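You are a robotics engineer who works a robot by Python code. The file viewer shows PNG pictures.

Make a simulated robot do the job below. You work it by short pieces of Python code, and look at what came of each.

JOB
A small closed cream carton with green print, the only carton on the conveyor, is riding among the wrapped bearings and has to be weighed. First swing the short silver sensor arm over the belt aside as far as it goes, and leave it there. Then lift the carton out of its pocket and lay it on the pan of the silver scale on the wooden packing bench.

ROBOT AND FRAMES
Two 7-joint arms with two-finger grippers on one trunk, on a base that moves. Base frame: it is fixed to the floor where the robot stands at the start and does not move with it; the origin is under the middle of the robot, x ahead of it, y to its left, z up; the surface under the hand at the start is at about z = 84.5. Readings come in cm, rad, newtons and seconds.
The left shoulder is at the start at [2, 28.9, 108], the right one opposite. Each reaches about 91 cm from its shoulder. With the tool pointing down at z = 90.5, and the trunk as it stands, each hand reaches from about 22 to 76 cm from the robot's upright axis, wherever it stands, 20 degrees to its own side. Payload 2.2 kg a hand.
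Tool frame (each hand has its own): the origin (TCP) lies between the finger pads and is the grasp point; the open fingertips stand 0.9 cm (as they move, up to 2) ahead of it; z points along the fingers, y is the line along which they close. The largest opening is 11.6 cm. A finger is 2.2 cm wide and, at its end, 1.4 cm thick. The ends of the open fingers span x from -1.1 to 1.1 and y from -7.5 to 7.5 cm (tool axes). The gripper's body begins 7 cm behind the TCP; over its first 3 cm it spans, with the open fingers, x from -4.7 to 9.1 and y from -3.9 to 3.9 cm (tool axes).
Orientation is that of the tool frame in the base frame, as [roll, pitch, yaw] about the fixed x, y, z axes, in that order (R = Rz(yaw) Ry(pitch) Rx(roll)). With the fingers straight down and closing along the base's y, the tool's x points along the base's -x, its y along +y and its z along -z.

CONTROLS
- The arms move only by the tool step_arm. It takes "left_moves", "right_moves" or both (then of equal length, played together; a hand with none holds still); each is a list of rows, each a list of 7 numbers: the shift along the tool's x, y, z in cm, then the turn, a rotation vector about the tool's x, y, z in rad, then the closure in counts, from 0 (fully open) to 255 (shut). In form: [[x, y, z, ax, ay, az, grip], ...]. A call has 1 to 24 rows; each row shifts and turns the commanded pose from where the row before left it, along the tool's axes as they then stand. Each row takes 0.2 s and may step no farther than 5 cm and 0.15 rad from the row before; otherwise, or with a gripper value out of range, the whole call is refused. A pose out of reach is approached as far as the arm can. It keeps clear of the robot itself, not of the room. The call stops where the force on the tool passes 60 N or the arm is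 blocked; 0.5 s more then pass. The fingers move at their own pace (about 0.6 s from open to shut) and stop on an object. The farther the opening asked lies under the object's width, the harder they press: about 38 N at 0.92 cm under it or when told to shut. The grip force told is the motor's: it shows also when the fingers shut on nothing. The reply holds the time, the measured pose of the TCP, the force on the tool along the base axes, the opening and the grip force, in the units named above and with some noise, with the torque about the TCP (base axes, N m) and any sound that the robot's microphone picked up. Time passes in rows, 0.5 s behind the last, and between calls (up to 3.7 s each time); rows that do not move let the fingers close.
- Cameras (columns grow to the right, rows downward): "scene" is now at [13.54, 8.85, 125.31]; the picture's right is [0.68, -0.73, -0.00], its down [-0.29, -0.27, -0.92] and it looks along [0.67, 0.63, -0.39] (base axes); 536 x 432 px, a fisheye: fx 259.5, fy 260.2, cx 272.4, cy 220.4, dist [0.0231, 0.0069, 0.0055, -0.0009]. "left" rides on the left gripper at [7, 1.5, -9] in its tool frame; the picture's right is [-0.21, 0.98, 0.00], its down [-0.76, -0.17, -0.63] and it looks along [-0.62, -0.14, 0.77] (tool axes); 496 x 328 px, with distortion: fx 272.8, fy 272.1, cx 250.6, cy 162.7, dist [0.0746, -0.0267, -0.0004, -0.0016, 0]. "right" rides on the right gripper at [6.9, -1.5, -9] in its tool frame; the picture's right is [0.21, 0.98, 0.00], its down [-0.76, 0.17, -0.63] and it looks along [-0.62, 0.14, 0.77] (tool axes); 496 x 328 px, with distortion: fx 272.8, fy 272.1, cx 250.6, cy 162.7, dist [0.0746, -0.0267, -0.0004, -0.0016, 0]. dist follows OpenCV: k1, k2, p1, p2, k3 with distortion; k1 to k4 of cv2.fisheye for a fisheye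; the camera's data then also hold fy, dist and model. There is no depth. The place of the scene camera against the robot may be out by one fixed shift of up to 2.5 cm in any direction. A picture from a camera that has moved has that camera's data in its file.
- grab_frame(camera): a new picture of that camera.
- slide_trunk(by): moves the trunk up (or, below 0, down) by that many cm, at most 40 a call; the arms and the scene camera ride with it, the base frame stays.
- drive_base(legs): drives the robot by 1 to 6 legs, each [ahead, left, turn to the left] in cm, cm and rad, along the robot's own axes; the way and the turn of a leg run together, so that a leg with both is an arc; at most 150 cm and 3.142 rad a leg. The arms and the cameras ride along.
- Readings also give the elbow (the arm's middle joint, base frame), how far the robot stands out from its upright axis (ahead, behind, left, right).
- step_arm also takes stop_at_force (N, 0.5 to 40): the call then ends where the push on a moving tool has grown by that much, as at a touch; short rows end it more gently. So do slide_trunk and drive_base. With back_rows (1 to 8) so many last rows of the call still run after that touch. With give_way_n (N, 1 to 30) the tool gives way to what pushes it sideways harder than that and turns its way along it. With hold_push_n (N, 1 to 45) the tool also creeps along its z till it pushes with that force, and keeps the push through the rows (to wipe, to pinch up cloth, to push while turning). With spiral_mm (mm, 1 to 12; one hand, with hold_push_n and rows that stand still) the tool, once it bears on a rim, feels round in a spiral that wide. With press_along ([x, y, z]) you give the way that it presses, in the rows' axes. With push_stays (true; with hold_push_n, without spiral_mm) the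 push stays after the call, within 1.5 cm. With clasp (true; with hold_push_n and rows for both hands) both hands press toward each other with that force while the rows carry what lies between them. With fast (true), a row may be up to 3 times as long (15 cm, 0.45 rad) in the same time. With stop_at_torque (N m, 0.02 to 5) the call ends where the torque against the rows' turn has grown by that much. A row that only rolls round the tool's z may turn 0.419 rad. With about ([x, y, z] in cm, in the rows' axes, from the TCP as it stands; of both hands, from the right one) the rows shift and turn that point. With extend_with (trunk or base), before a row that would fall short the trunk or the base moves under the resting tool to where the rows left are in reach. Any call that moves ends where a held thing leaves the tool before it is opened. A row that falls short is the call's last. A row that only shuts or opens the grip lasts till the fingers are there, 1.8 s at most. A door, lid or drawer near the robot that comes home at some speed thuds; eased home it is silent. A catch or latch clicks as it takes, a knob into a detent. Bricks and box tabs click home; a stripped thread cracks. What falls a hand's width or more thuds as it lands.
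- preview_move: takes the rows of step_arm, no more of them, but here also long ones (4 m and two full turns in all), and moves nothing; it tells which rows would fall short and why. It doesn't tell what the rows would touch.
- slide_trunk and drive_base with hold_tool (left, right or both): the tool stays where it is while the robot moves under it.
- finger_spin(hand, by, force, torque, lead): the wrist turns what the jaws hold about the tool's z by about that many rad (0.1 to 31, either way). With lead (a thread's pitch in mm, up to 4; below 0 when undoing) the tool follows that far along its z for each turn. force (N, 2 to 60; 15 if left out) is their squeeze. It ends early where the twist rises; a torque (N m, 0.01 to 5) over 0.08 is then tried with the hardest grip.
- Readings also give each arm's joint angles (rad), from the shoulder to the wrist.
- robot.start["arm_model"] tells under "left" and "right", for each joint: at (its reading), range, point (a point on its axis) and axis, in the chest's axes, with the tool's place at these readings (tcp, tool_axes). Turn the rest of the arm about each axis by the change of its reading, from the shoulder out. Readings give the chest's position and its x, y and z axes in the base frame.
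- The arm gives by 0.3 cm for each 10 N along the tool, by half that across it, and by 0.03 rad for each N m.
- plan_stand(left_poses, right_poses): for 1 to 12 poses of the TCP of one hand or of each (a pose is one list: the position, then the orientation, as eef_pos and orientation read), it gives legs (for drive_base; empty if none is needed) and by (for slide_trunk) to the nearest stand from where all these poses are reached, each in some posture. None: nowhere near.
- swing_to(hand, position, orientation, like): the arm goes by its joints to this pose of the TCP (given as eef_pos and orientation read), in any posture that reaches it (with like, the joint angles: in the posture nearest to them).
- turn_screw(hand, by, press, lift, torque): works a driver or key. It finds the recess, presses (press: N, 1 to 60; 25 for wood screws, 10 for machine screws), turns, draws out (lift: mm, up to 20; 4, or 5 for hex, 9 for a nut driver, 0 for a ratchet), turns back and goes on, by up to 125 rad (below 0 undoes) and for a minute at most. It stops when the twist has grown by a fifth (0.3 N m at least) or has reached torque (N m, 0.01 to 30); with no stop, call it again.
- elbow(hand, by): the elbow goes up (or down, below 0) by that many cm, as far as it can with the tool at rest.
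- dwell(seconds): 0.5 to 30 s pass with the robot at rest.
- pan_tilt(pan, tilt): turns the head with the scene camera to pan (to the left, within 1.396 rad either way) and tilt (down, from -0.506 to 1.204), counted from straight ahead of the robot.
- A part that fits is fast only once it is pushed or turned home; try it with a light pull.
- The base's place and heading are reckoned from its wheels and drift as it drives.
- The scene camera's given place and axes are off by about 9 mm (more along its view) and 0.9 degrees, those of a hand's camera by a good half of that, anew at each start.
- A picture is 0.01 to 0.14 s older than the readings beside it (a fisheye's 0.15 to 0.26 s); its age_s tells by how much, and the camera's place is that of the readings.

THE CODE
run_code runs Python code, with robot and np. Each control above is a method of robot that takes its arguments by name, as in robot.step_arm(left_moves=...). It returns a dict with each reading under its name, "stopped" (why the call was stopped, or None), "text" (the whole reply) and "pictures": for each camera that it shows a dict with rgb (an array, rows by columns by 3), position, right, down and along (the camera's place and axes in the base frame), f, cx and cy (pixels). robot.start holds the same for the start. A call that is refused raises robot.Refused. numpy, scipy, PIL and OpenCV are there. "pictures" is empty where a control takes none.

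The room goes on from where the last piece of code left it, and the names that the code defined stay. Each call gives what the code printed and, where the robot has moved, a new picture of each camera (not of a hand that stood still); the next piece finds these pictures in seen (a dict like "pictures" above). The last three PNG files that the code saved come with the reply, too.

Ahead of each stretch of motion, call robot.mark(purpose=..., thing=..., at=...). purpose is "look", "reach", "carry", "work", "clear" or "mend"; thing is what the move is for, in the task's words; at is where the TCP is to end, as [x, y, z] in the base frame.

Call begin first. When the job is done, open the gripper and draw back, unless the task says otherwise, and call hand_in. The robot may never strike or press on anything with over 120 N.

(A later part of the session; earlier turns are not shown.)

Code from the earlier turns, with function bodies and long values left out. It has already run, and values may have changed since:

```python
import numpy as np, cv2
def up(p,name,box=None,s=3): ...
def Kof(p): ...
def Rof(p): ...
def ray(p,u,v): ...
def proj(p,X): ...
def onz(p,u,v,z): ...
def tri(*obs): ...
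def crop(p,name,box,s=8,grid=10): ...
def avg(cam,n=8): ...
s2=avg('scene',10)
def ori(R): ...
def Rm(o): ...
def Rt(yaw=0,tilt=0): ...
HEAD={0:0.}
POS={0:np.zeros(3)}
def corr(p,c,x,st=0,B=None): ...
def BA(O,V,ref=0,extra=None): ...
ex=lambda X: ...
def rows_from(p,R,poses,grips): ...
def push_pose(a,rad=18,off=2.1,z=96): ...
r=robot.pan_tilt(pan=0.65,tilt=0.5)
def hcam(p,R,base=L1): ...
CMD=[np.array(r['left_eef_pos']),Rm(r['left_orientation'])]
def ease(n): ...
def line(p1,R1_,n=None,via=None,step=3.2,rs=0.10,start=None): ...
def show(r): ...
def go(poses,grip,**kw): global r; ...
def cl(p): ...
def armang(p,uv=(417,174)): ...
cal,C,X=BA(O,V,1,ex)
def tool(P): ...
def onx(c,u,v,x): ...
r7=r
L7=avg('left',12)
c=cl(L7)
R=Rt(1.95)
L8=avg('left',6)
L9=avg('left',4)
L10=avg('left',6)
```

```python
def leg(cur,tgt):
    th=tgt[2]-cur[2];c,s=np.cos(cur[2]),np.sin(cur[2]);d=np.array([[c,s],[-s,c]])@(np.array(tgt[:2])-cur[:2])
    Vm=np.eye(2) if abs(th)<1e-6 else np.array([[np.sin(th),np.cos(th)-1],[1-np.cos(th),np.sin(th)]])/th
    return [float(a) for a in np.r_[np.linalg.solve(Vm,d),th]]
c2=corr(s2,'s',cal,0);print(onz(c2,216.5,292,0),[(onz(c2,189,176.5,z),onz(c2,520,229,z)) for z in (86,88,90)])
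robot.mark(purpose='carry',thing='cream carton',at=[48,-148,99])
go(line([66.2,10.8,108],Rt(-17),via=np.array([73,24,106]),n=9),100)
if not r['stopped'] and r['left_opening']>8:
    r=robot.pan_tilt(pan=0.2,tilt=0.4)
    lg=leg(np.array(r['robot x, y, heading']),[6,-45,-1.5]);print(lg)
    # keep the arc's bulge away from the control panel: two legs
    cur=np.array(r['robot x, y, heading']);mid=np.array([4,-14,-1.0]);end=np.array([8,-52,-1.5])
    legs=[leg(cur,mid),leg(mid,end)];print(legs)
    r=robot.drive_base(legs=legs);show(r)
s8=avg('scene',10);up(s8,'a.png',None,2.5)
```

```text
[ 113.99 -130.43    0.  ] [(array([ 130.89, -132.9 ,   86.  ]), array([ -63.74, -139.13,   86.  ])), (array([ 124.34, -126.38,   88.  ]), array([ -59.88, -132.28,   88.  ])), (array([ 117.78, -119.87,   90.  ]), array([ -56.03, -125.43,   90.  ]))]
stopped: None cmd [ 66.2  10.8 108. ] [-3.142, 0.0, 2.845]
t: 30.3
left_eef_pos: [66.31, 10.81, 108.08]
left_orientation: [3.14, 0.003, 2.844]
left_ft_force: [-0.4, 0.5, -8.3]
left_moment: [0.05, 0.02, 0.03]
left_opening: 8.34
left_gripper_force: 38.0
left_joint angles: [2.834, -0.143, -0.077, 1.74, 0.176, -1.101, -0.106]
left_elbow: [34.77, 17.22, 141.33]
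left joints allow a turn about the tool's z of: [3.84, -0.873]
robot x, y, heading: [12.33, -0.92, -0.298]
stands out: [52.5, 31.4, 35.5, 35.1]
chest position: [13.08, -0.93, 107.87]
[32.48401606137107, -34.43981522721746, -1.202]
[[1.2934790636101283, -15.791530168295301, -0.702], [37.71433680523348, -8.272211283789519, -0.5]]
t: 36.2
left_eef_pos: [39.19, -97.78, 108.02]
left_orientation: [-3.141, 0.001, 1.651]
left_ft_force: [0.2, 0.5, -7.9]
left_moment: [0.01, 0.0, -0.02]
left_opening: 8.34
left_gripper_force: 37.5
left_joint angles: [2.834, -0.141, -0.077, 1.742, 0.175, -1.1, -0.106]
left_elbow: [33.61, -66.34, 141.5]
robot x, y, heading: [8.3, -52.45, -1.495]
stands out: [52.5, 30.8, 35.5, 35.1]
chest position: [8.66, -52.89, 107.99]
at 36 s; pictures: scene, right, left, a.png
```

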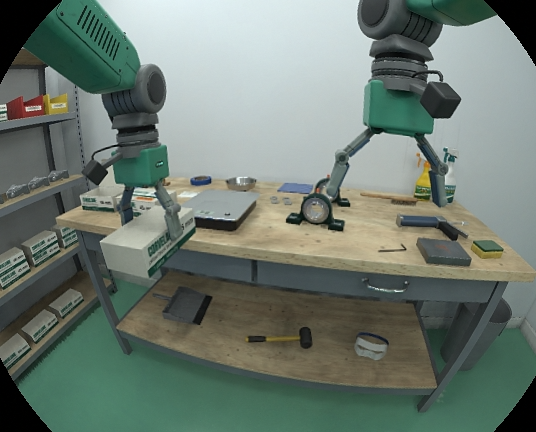

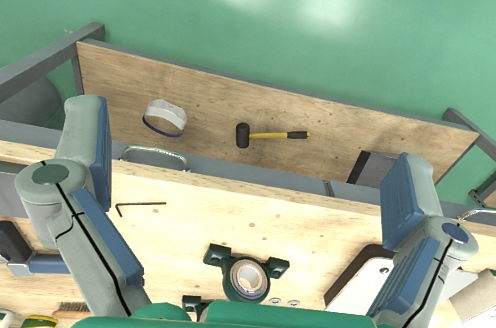

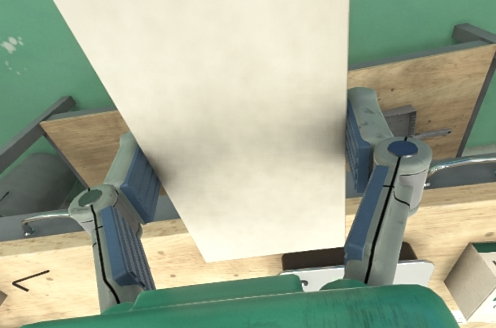

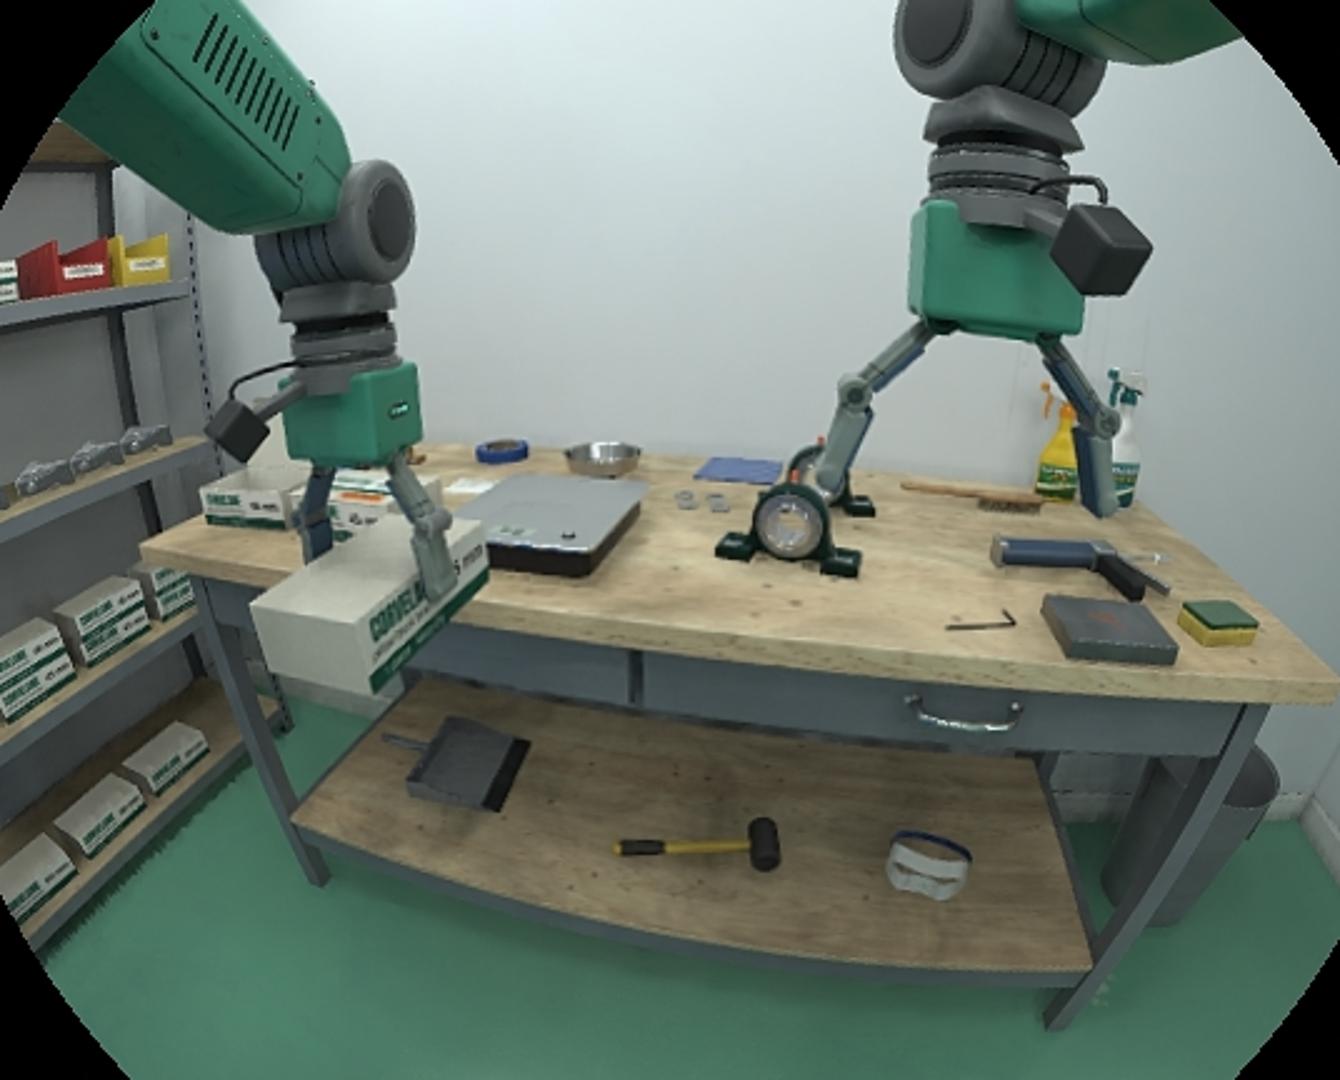

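```python
HEAD[2]=r['robot x, y, heading'][2];POS[2]=np.r_[r['robot x, y, heading'][:2],0]
R8=avg('right');L11=avg('left')
cs,cr,cL=corr(s8,'s',cal,2),corr(R8,'r',cal,2),corr(L11,'l',cal,2)
print('key',tri((cs,405.5,249),(cr,116.5,205),(cL,12.5,283)))
print('key2',tri((cs,378.5,250.8),(cr,166,203),(cL,49,271)))
print('button',tri((cs,227.3,214),(cr,384.5,270),(cL,305,282)))
print('corner',tri((cs,55.5,218),(c2,189,176.5)))
print('legs',onz(cs,128,354,0),onz(cs,421,412,0))
print('bearing top',tri((cs,316,210),(cr,248,277)))
crop(s8,'a.png',(160,165,290,245),11)
crop(R8,'b.png',(310,230,440,328),9)
```

```text
key (array([  -9.86, -135.67,   90.01]), [0.75, 0.52, 0.26])
key2 (array([  -1.48, -133.13,   89.76]), [0.73, 0.45, 0.31])
button (array([  43.86, -135.25,   94.41]), [0.79, 0.4, 0.42])
corner (array([ 114.89, -116.86,   91.35]), [0.45, 0.45])
legs [ 116.53 -127.65    0.  ] [ -47.15 -135.41    0.  ]
bearing top (array([  18.98, -150.14,   92.57]), [0.25, 0.25])
at 36 s; pictures: a.png, b.png
```

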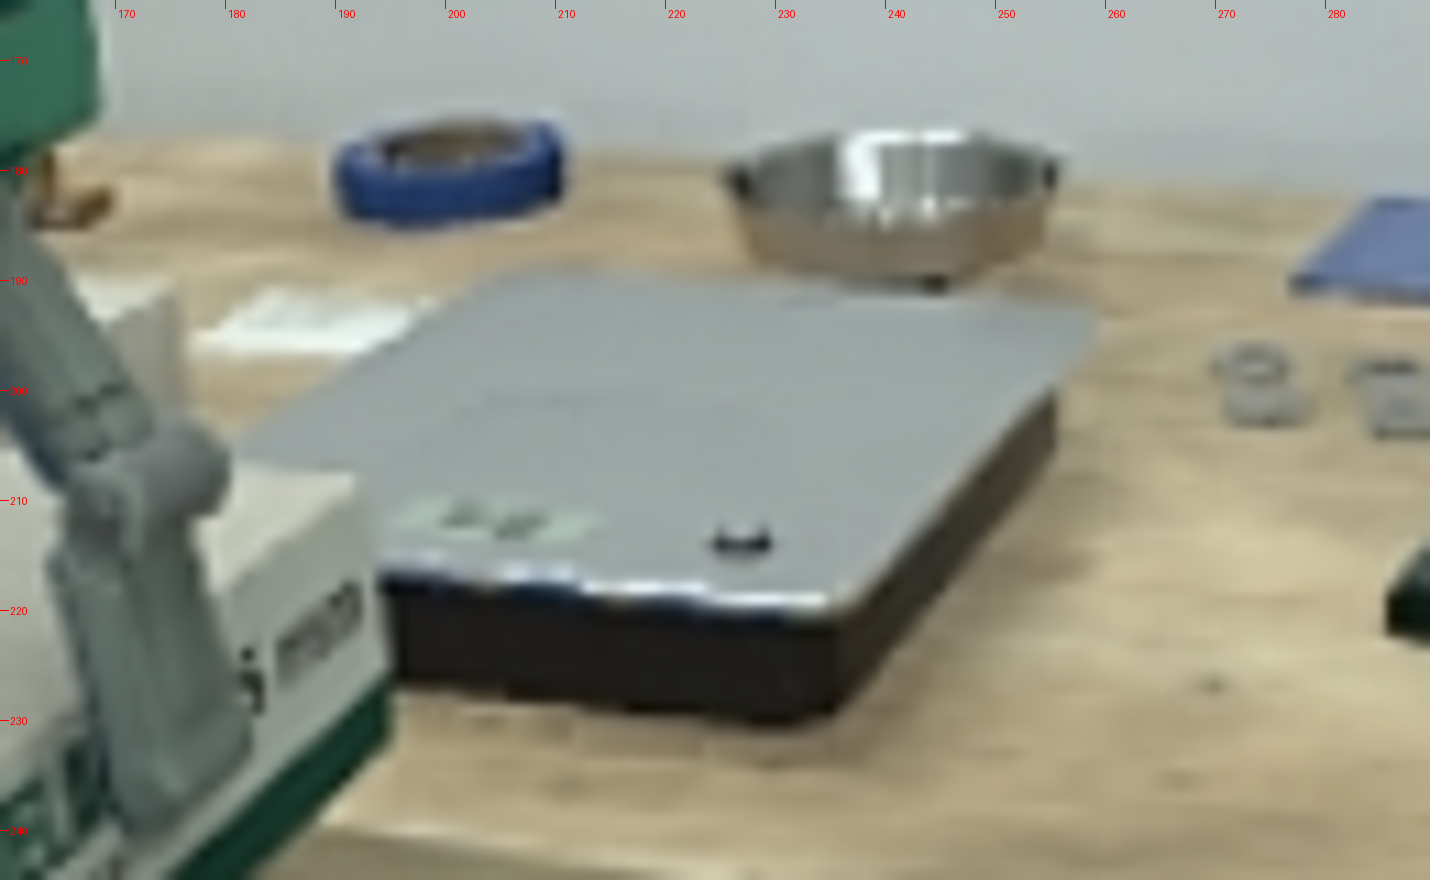

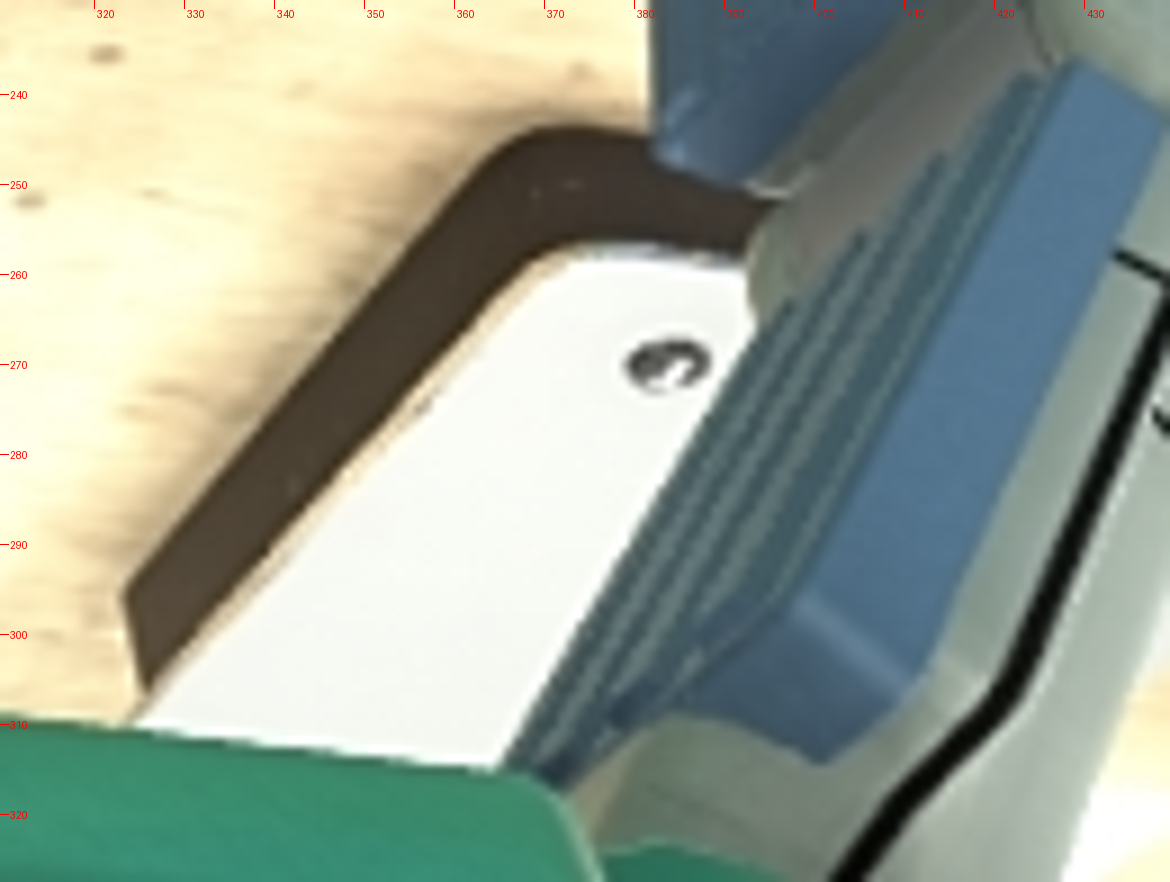

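```python
for n,c,uv in (('nr',cs,(236.5,219.5)),('fr',cs,(261,192.3)),('fl',cs,(206.5,188)),('l',cs,(181,204.5)),('n',cs,(195,215.7)),('disp',cs,(204,212)),('nr',cr,(371,257)),('nr',cL,(278,272)),('nl',cL,(436,260))):
    print(n,onz(c,*uv,94.3))
for c,uv in ((cs,(55.5,218)),(cs,(256,251)),(cs,(420,268)),(cr,(240,180)),(cL,(20,255))): print('edge',onz(c,*uv,89.8))
for c,uv in ((cs,(117,328)),(cs,(436,387))): print('shelf',onz(c,*uv,22))
print(tri((cs,436,387),(cr,77,42)),tri((cs,117,328),(cr,478,132)))
```

```text
nr [  39.98 -131.44   94.3 ]
fr [  41.48 -159.11   94.3 ]
fl [  65.33 -158.98   94.3 ]
l [  63.99 -138.19   94.3 ]
n [  53.47 -130.5    94.3 ]
disp [  52.29 -134.08   94.3 ]
nr [  38.73 -132.46   94.3 ]
nr [  39.33 -132.28   94.3 ]
nl [  62.56 -131.41   94.3 ]
edge [ 121.53 -119.94   89.8 ]
edge [  31.3  -123.27   89.8 ]
edge [ -11.3  -125.21   89.8 ]
edge [   9.82 -124.08   89.8 ]
edge [  -3.67 -127.96   89.8 ]
shelf [ 116.15 -128.38   22.  ]
shelf [ -45.76 -136.5    22.  ]
(array([ -48.68, -139.34,   17.72]), [0.46, 0.46]) (array([ 116.43, -128.6 ,   21.33]), [0.29, 0.29])
at 36 s; pictures: none, as the robot has not moved
```

```python
robot.mark(purpose='carry',thing='cream carton',at=[52.2,-147.3,99.1])
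r=robot.drive_base(legs=[leg(np.array(r['robot x, y, heading']),[23,-91,-1.532])]);show(r)
HEAD[3]=r['robot x, y, heading'][2];POS[3]=np.r_[r['robot x, y, heading'][:2],0]
CMD[:]=[np.array(r['left_eef_pos']),Rm(r['left_orientation'])]
s9=avg('scene',10);R9=avg('right');L12=avg('left');crop(s9,'a.png',(90,160,290,310),7);up(L12,'b.png',None,2);up(R9,'c.png',None,2)
```

```text
t: 39.3
left_eef_pos: [52.37, -138.44, 108.08]
left_orientation: [3.14, 0.004, 1.612]
left_ft_force: [-0.9, 0.2, -7.5]
left_moment: [0.02, 0.01, -0.01]
left_opening: 8.34
left_gripper_force: 37.5
left_joint angles: [2.834, -0.141, -0.077, 1.742, 0.175, -1.1, -0.106]
left_elbow: [48.07, -106.62, 141.38]
robot x, y, heading: [23.44, -91.85, -1.535]
stands out: [52.4, 30.6, 35.5, 35.1]
chest position: [23.63, -92.19, 107.91]
at 39 s; pictures: scene, right, left, a.png, b.png, c.png
```

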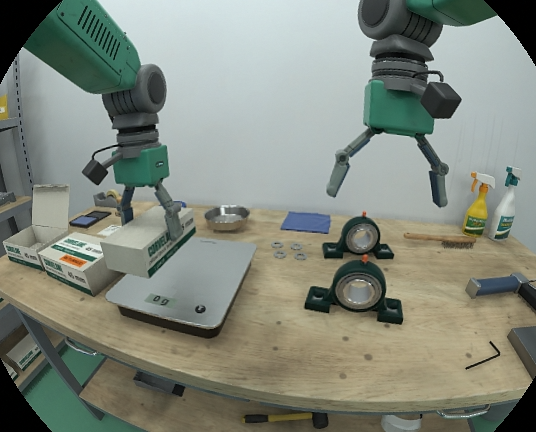

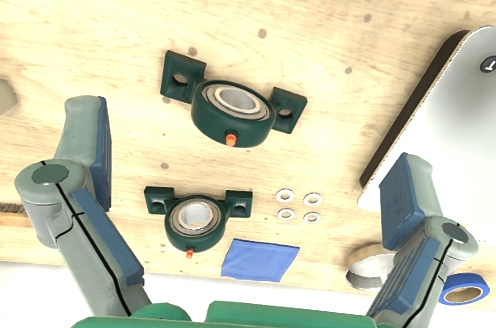

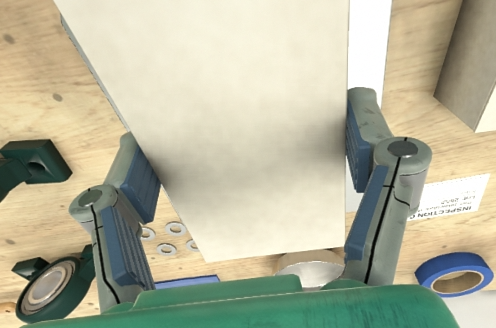

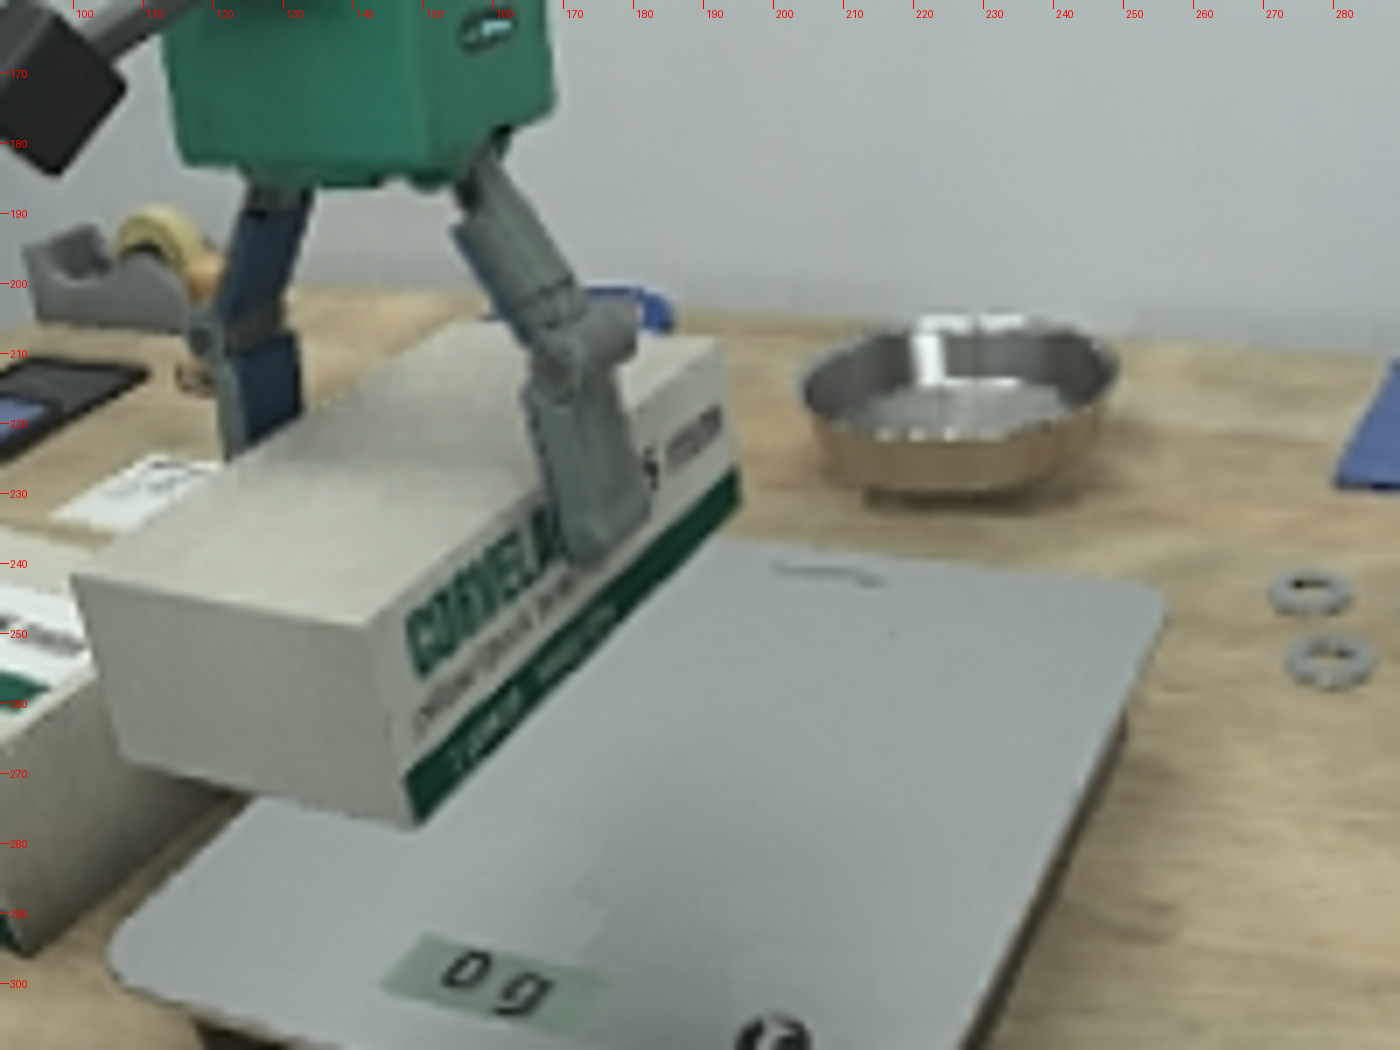

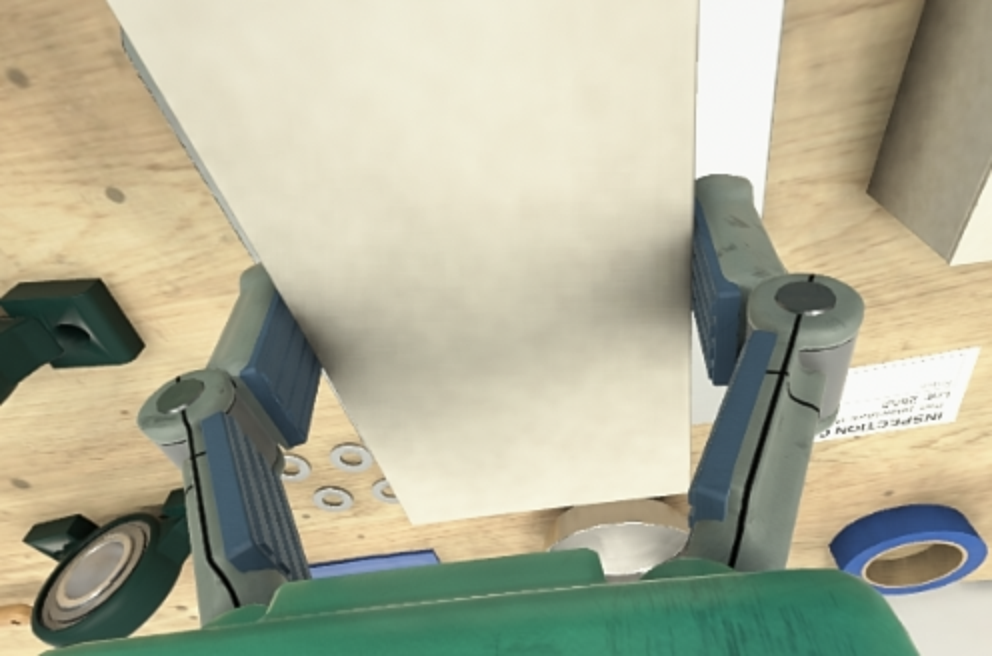

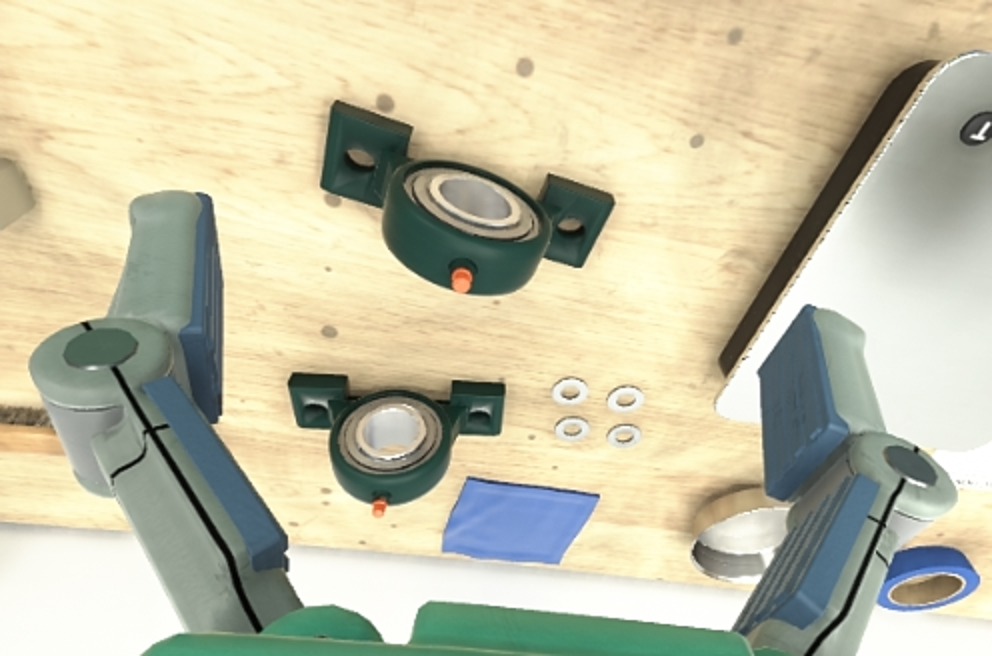

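```python
cs,cr,cL=corr(s9,'s',cal,3),corr(R9,'r',cal,3),corr(L12,'l',cal,3)
print('btn',tri((cs,200,309),(cr,490,64)))
print('washer',tri((cs,279.5,254),(cr,312.5,199),(cL,175,228.3)),tri((cr,312.5,199),(cL,175,228.3)))
print('fr',tri((cs,255.5,244.5),(cr,358.5,206)))
for n,c,uv in (('fr',cs,(257.5,243.5)),('nl',cs,(102,297)),('nr',cs,(218,332)),('disp far',cs,(163,296)),('far',cs,(195,236)),('left',cL,(388,40)),('right',cL,(95,84)),('fl',cL,(352,212)),('btn',cs,(200,309))):
    print(n,onz(c,*uv,94.3))
```

```text
btn (array([  45.47, -136.36,   92.77]), [0.17, 0.17])
washer (array([  36.51, -164.41,   89.96]), [1.1, 0.66, 0.52]) (array([  35.95, -164.72,   90.07]), [0.04, 0.04])
fr (array([  43.29, -162.46,   92.26]), [0.13, 0.13])
fr [  41.97 -159.61   94.3 ]
nl [  63.96 -130.91   94.3 ]
nr [  39.83 -131.23   94.3 ]
disp far [  52.66 -135.84   94.3 ]
far [  58.62 -159.23   94.3 ]
left [  63.16 -139.6    94.3 ]
right [  38.9  -139.12   94.3 ]
fl [  61.8  -160.09   94.3 ]
btn [  44.69 -135.05   94.3 ]
at 39 s; pictures: none, as the robot has not moved
```

```python
R=Rt(-87.8)
robot.mark(purpose='carry',thing='cream carton',at=[51.8,-147.7,98.8])
go(line([51.8,-147.7,100.6],R,via=np.array([51.8,-147.2,106.5]),n=7),100)
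if not r['stopped']:
    go([(np.array([51.8,-147.7,z]),R) for z in np.arange(100.3,96.5,-.3)],100,stop_at_force=6)
s10=avg('scene',6);crop(s10,'a.png',(90,190,290,340),7)
```

```text
stopped: None cmd [  51.8 -147.7  100.6] [3.142, 0.0, 1.609]
t: 41.3
left_eef_pos: [51.66, -147.7, 100.52]
left_orientation: [3.14, 0.005, 1.612]
left_ft_force: [-0.1, 0.4, -8.3]
left_moment: [0.01, -0.02, 0.0]
left_opening: 8.34
left_gripper_force: 37.6
left_joint angles: [2.52, -0.134, -0.079, 1.473, 0.176, -1.051, -0.068]
left_elbow: [48.52, -116.4, 135.32]
left joints allow a turn about the tool's z of: [3.665, -0.873]
robot x, y, heading: [23.43, -91.86, -1.535]
stands out: [61.6, 30.6, 35.4, 35.1]
chest position: [23.72, -92.19, 107.92]
stopped: stopped in row 6 (left hand): the force on the tool changed by as much as was asked; the commanded pose now lies on the row's line, as far along as the tool got cmd [  51.74 -147.66   99.43] [3.139, -0.003, 1.613]
t: 43.1
left_eef_pos: [51.74, -147.66, 99.43]
left_orientation: [3.139, -0.003, 1.613]
left_ft_force: [-0.1, 0.0, -7.1]
left_moment: [0.06, 0.02, 0.05]
left_opening: 8.34
left_gripper_force: 37.6
left_joint angles: [2.505, -0.134, -0.077, 1.482, 0.175, -1.03, -0.068]
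left_elbow: [48.66, -116.92, 135.2]
left joints allow a turn about the tool's z of: [3.665, -0.873]
robot x, y, heading: [23.43, -91.85, -1.535]
stands out: [61.6, 30.6, 35.4, 35.1]
chest position: [23.71, -92.17, 107.91]
stopped in row 6 (left hand): the force on the tool changed by as much as was asked; the commanded pose now lies on the row's line, as far along as the tool got
at 43 s; pictures: scene, left, a.png
```

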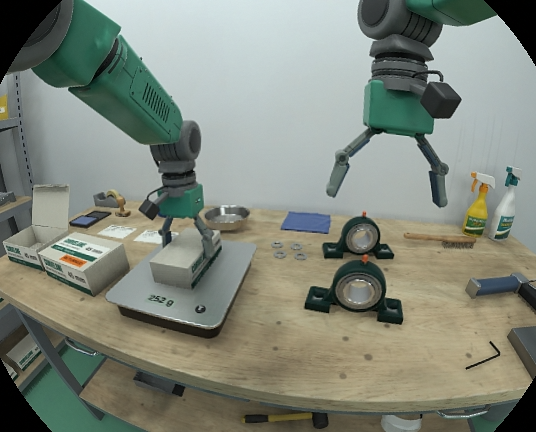

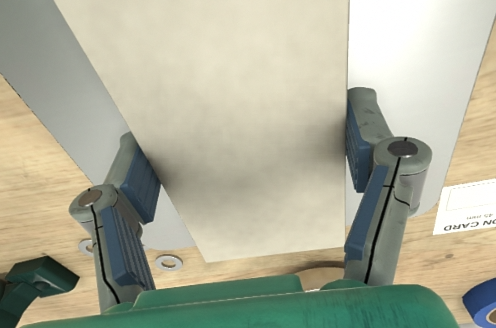

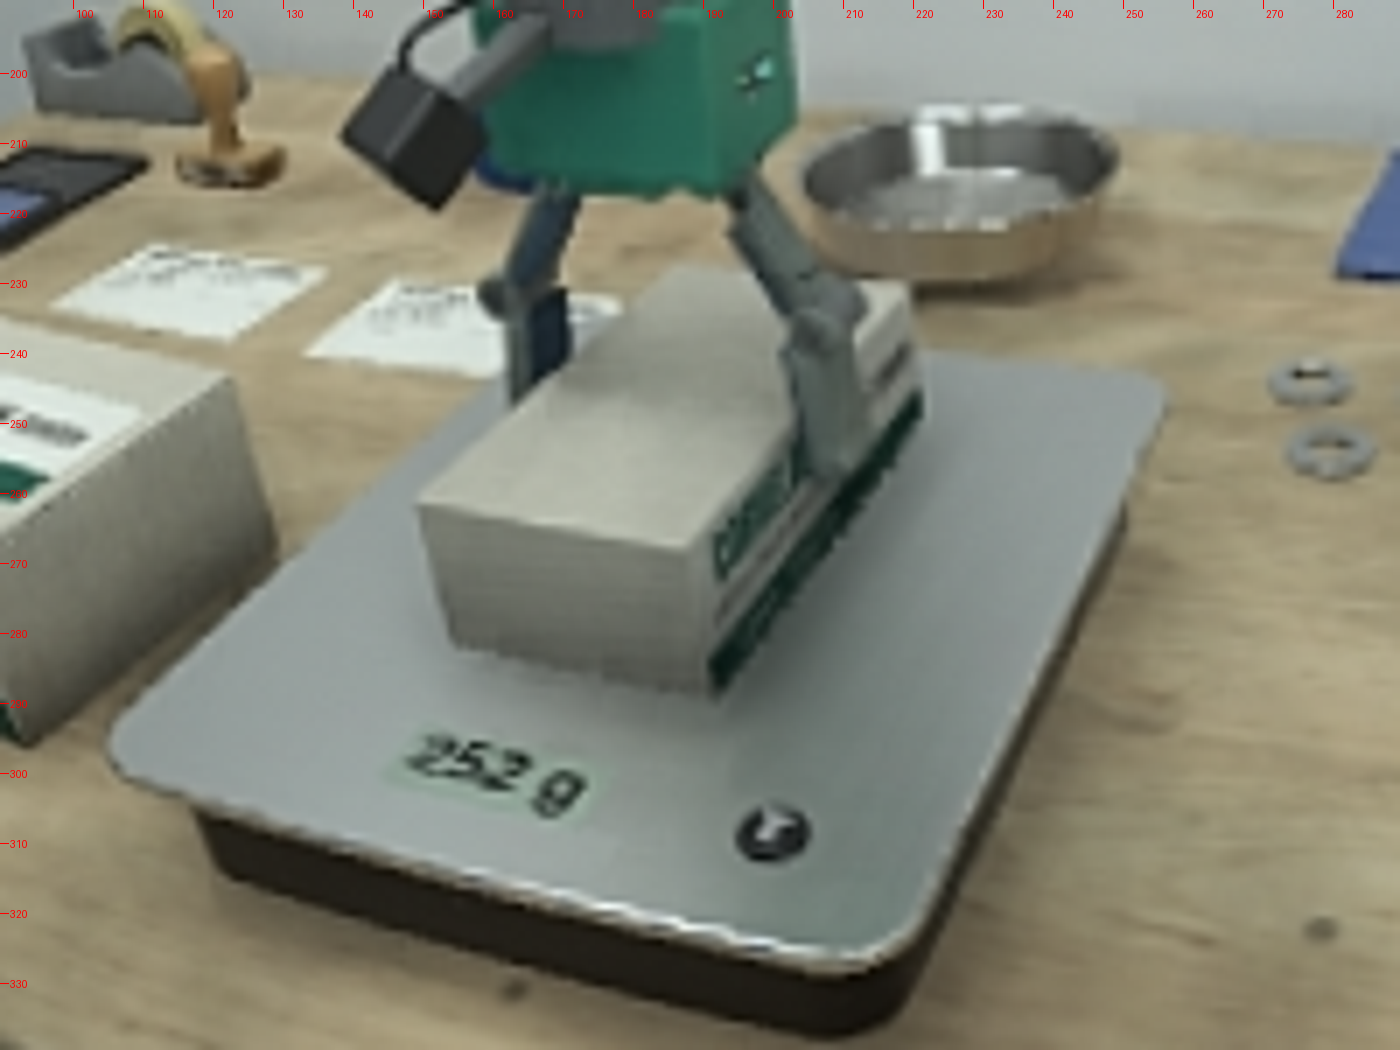

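```python
robot.mark(purpose='clear',thing='cream carton',at=[51.5,-137,114])
p=CMD[0]-[0,0,.12];R=CMD[1]
ps=[(p,R)]*3+line([51.5,-137,114],R,via=p+[0,0,11],n=7,start=(p,R))
go(ps,[100,30,0]+[0]*7)
s11=avg('scene',6);crop(s11,'a.png',(90,190,290,340),7)
```

```text
stopped: None cmd [  51.5 -137.   114. ] [3.139, -0.003, 1.613]
t: 46.1
left_eef_pos: [51.61, -136.76, 113.97]
left_orientation: [3.141, -0.001, 1.613]
left_ft_force: [0.0, -0.6, 0.1]
left_moment: [0.03, 0.01, 0.02]
left_opening: 11.43
left_gripper_force: 0.0
left_joint angles: [2.923, -0.133, -0.059, 1.679, 0.148, -1.25, -0.073]
left_elbow: [48.45, -103.54, 142.62]
left joints allow a turn about the tool's z of: [3.84, -0.873]
robot x, y, heading: [23.43, -91.85, -1.535]
stands out: [52.0, 30.7, 35.4, 35.1]
chest position: [23.49, -92.22, 108.02]
at 46 s; pictures: scene, left, a.png
```

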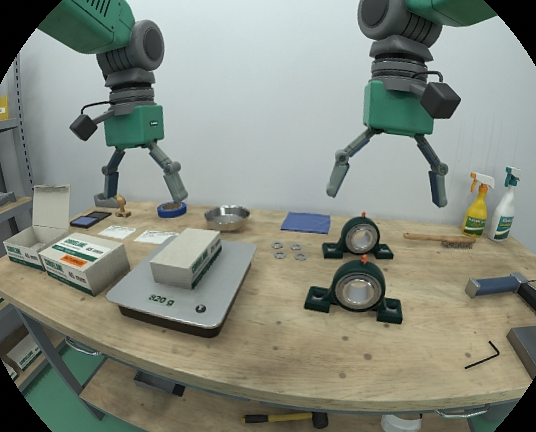

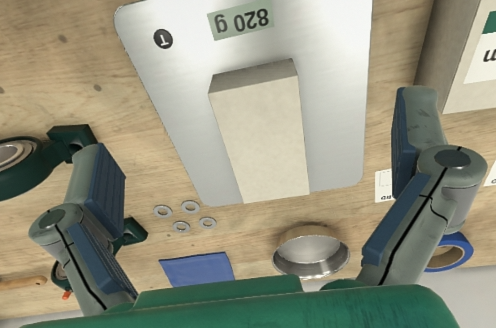

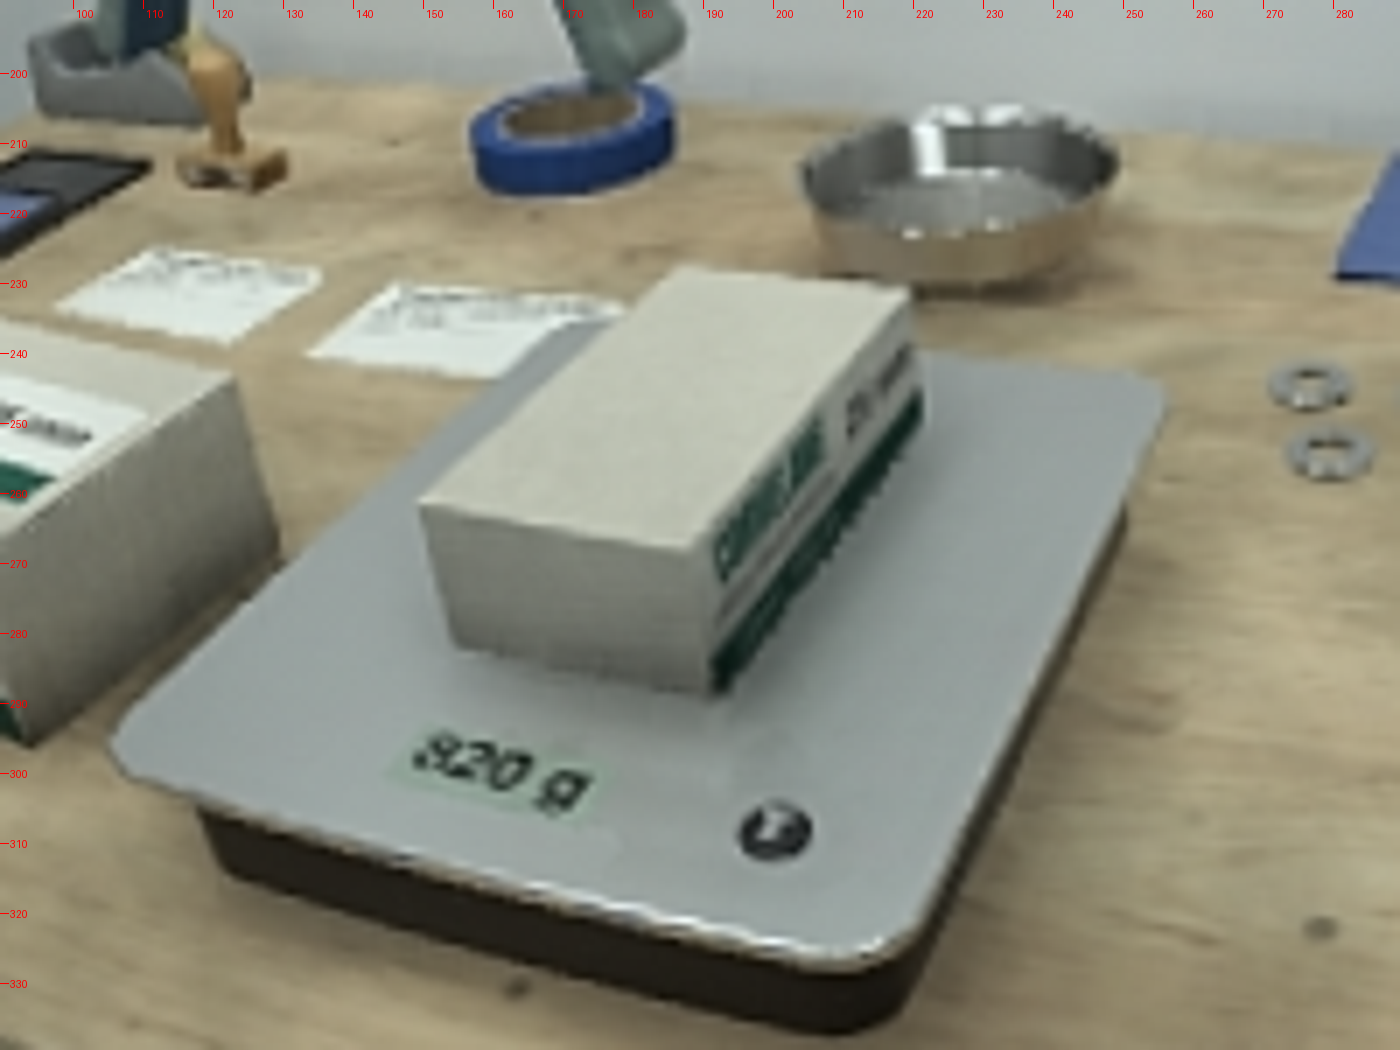

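Request:
hand_in()

```text
Handed in.
```

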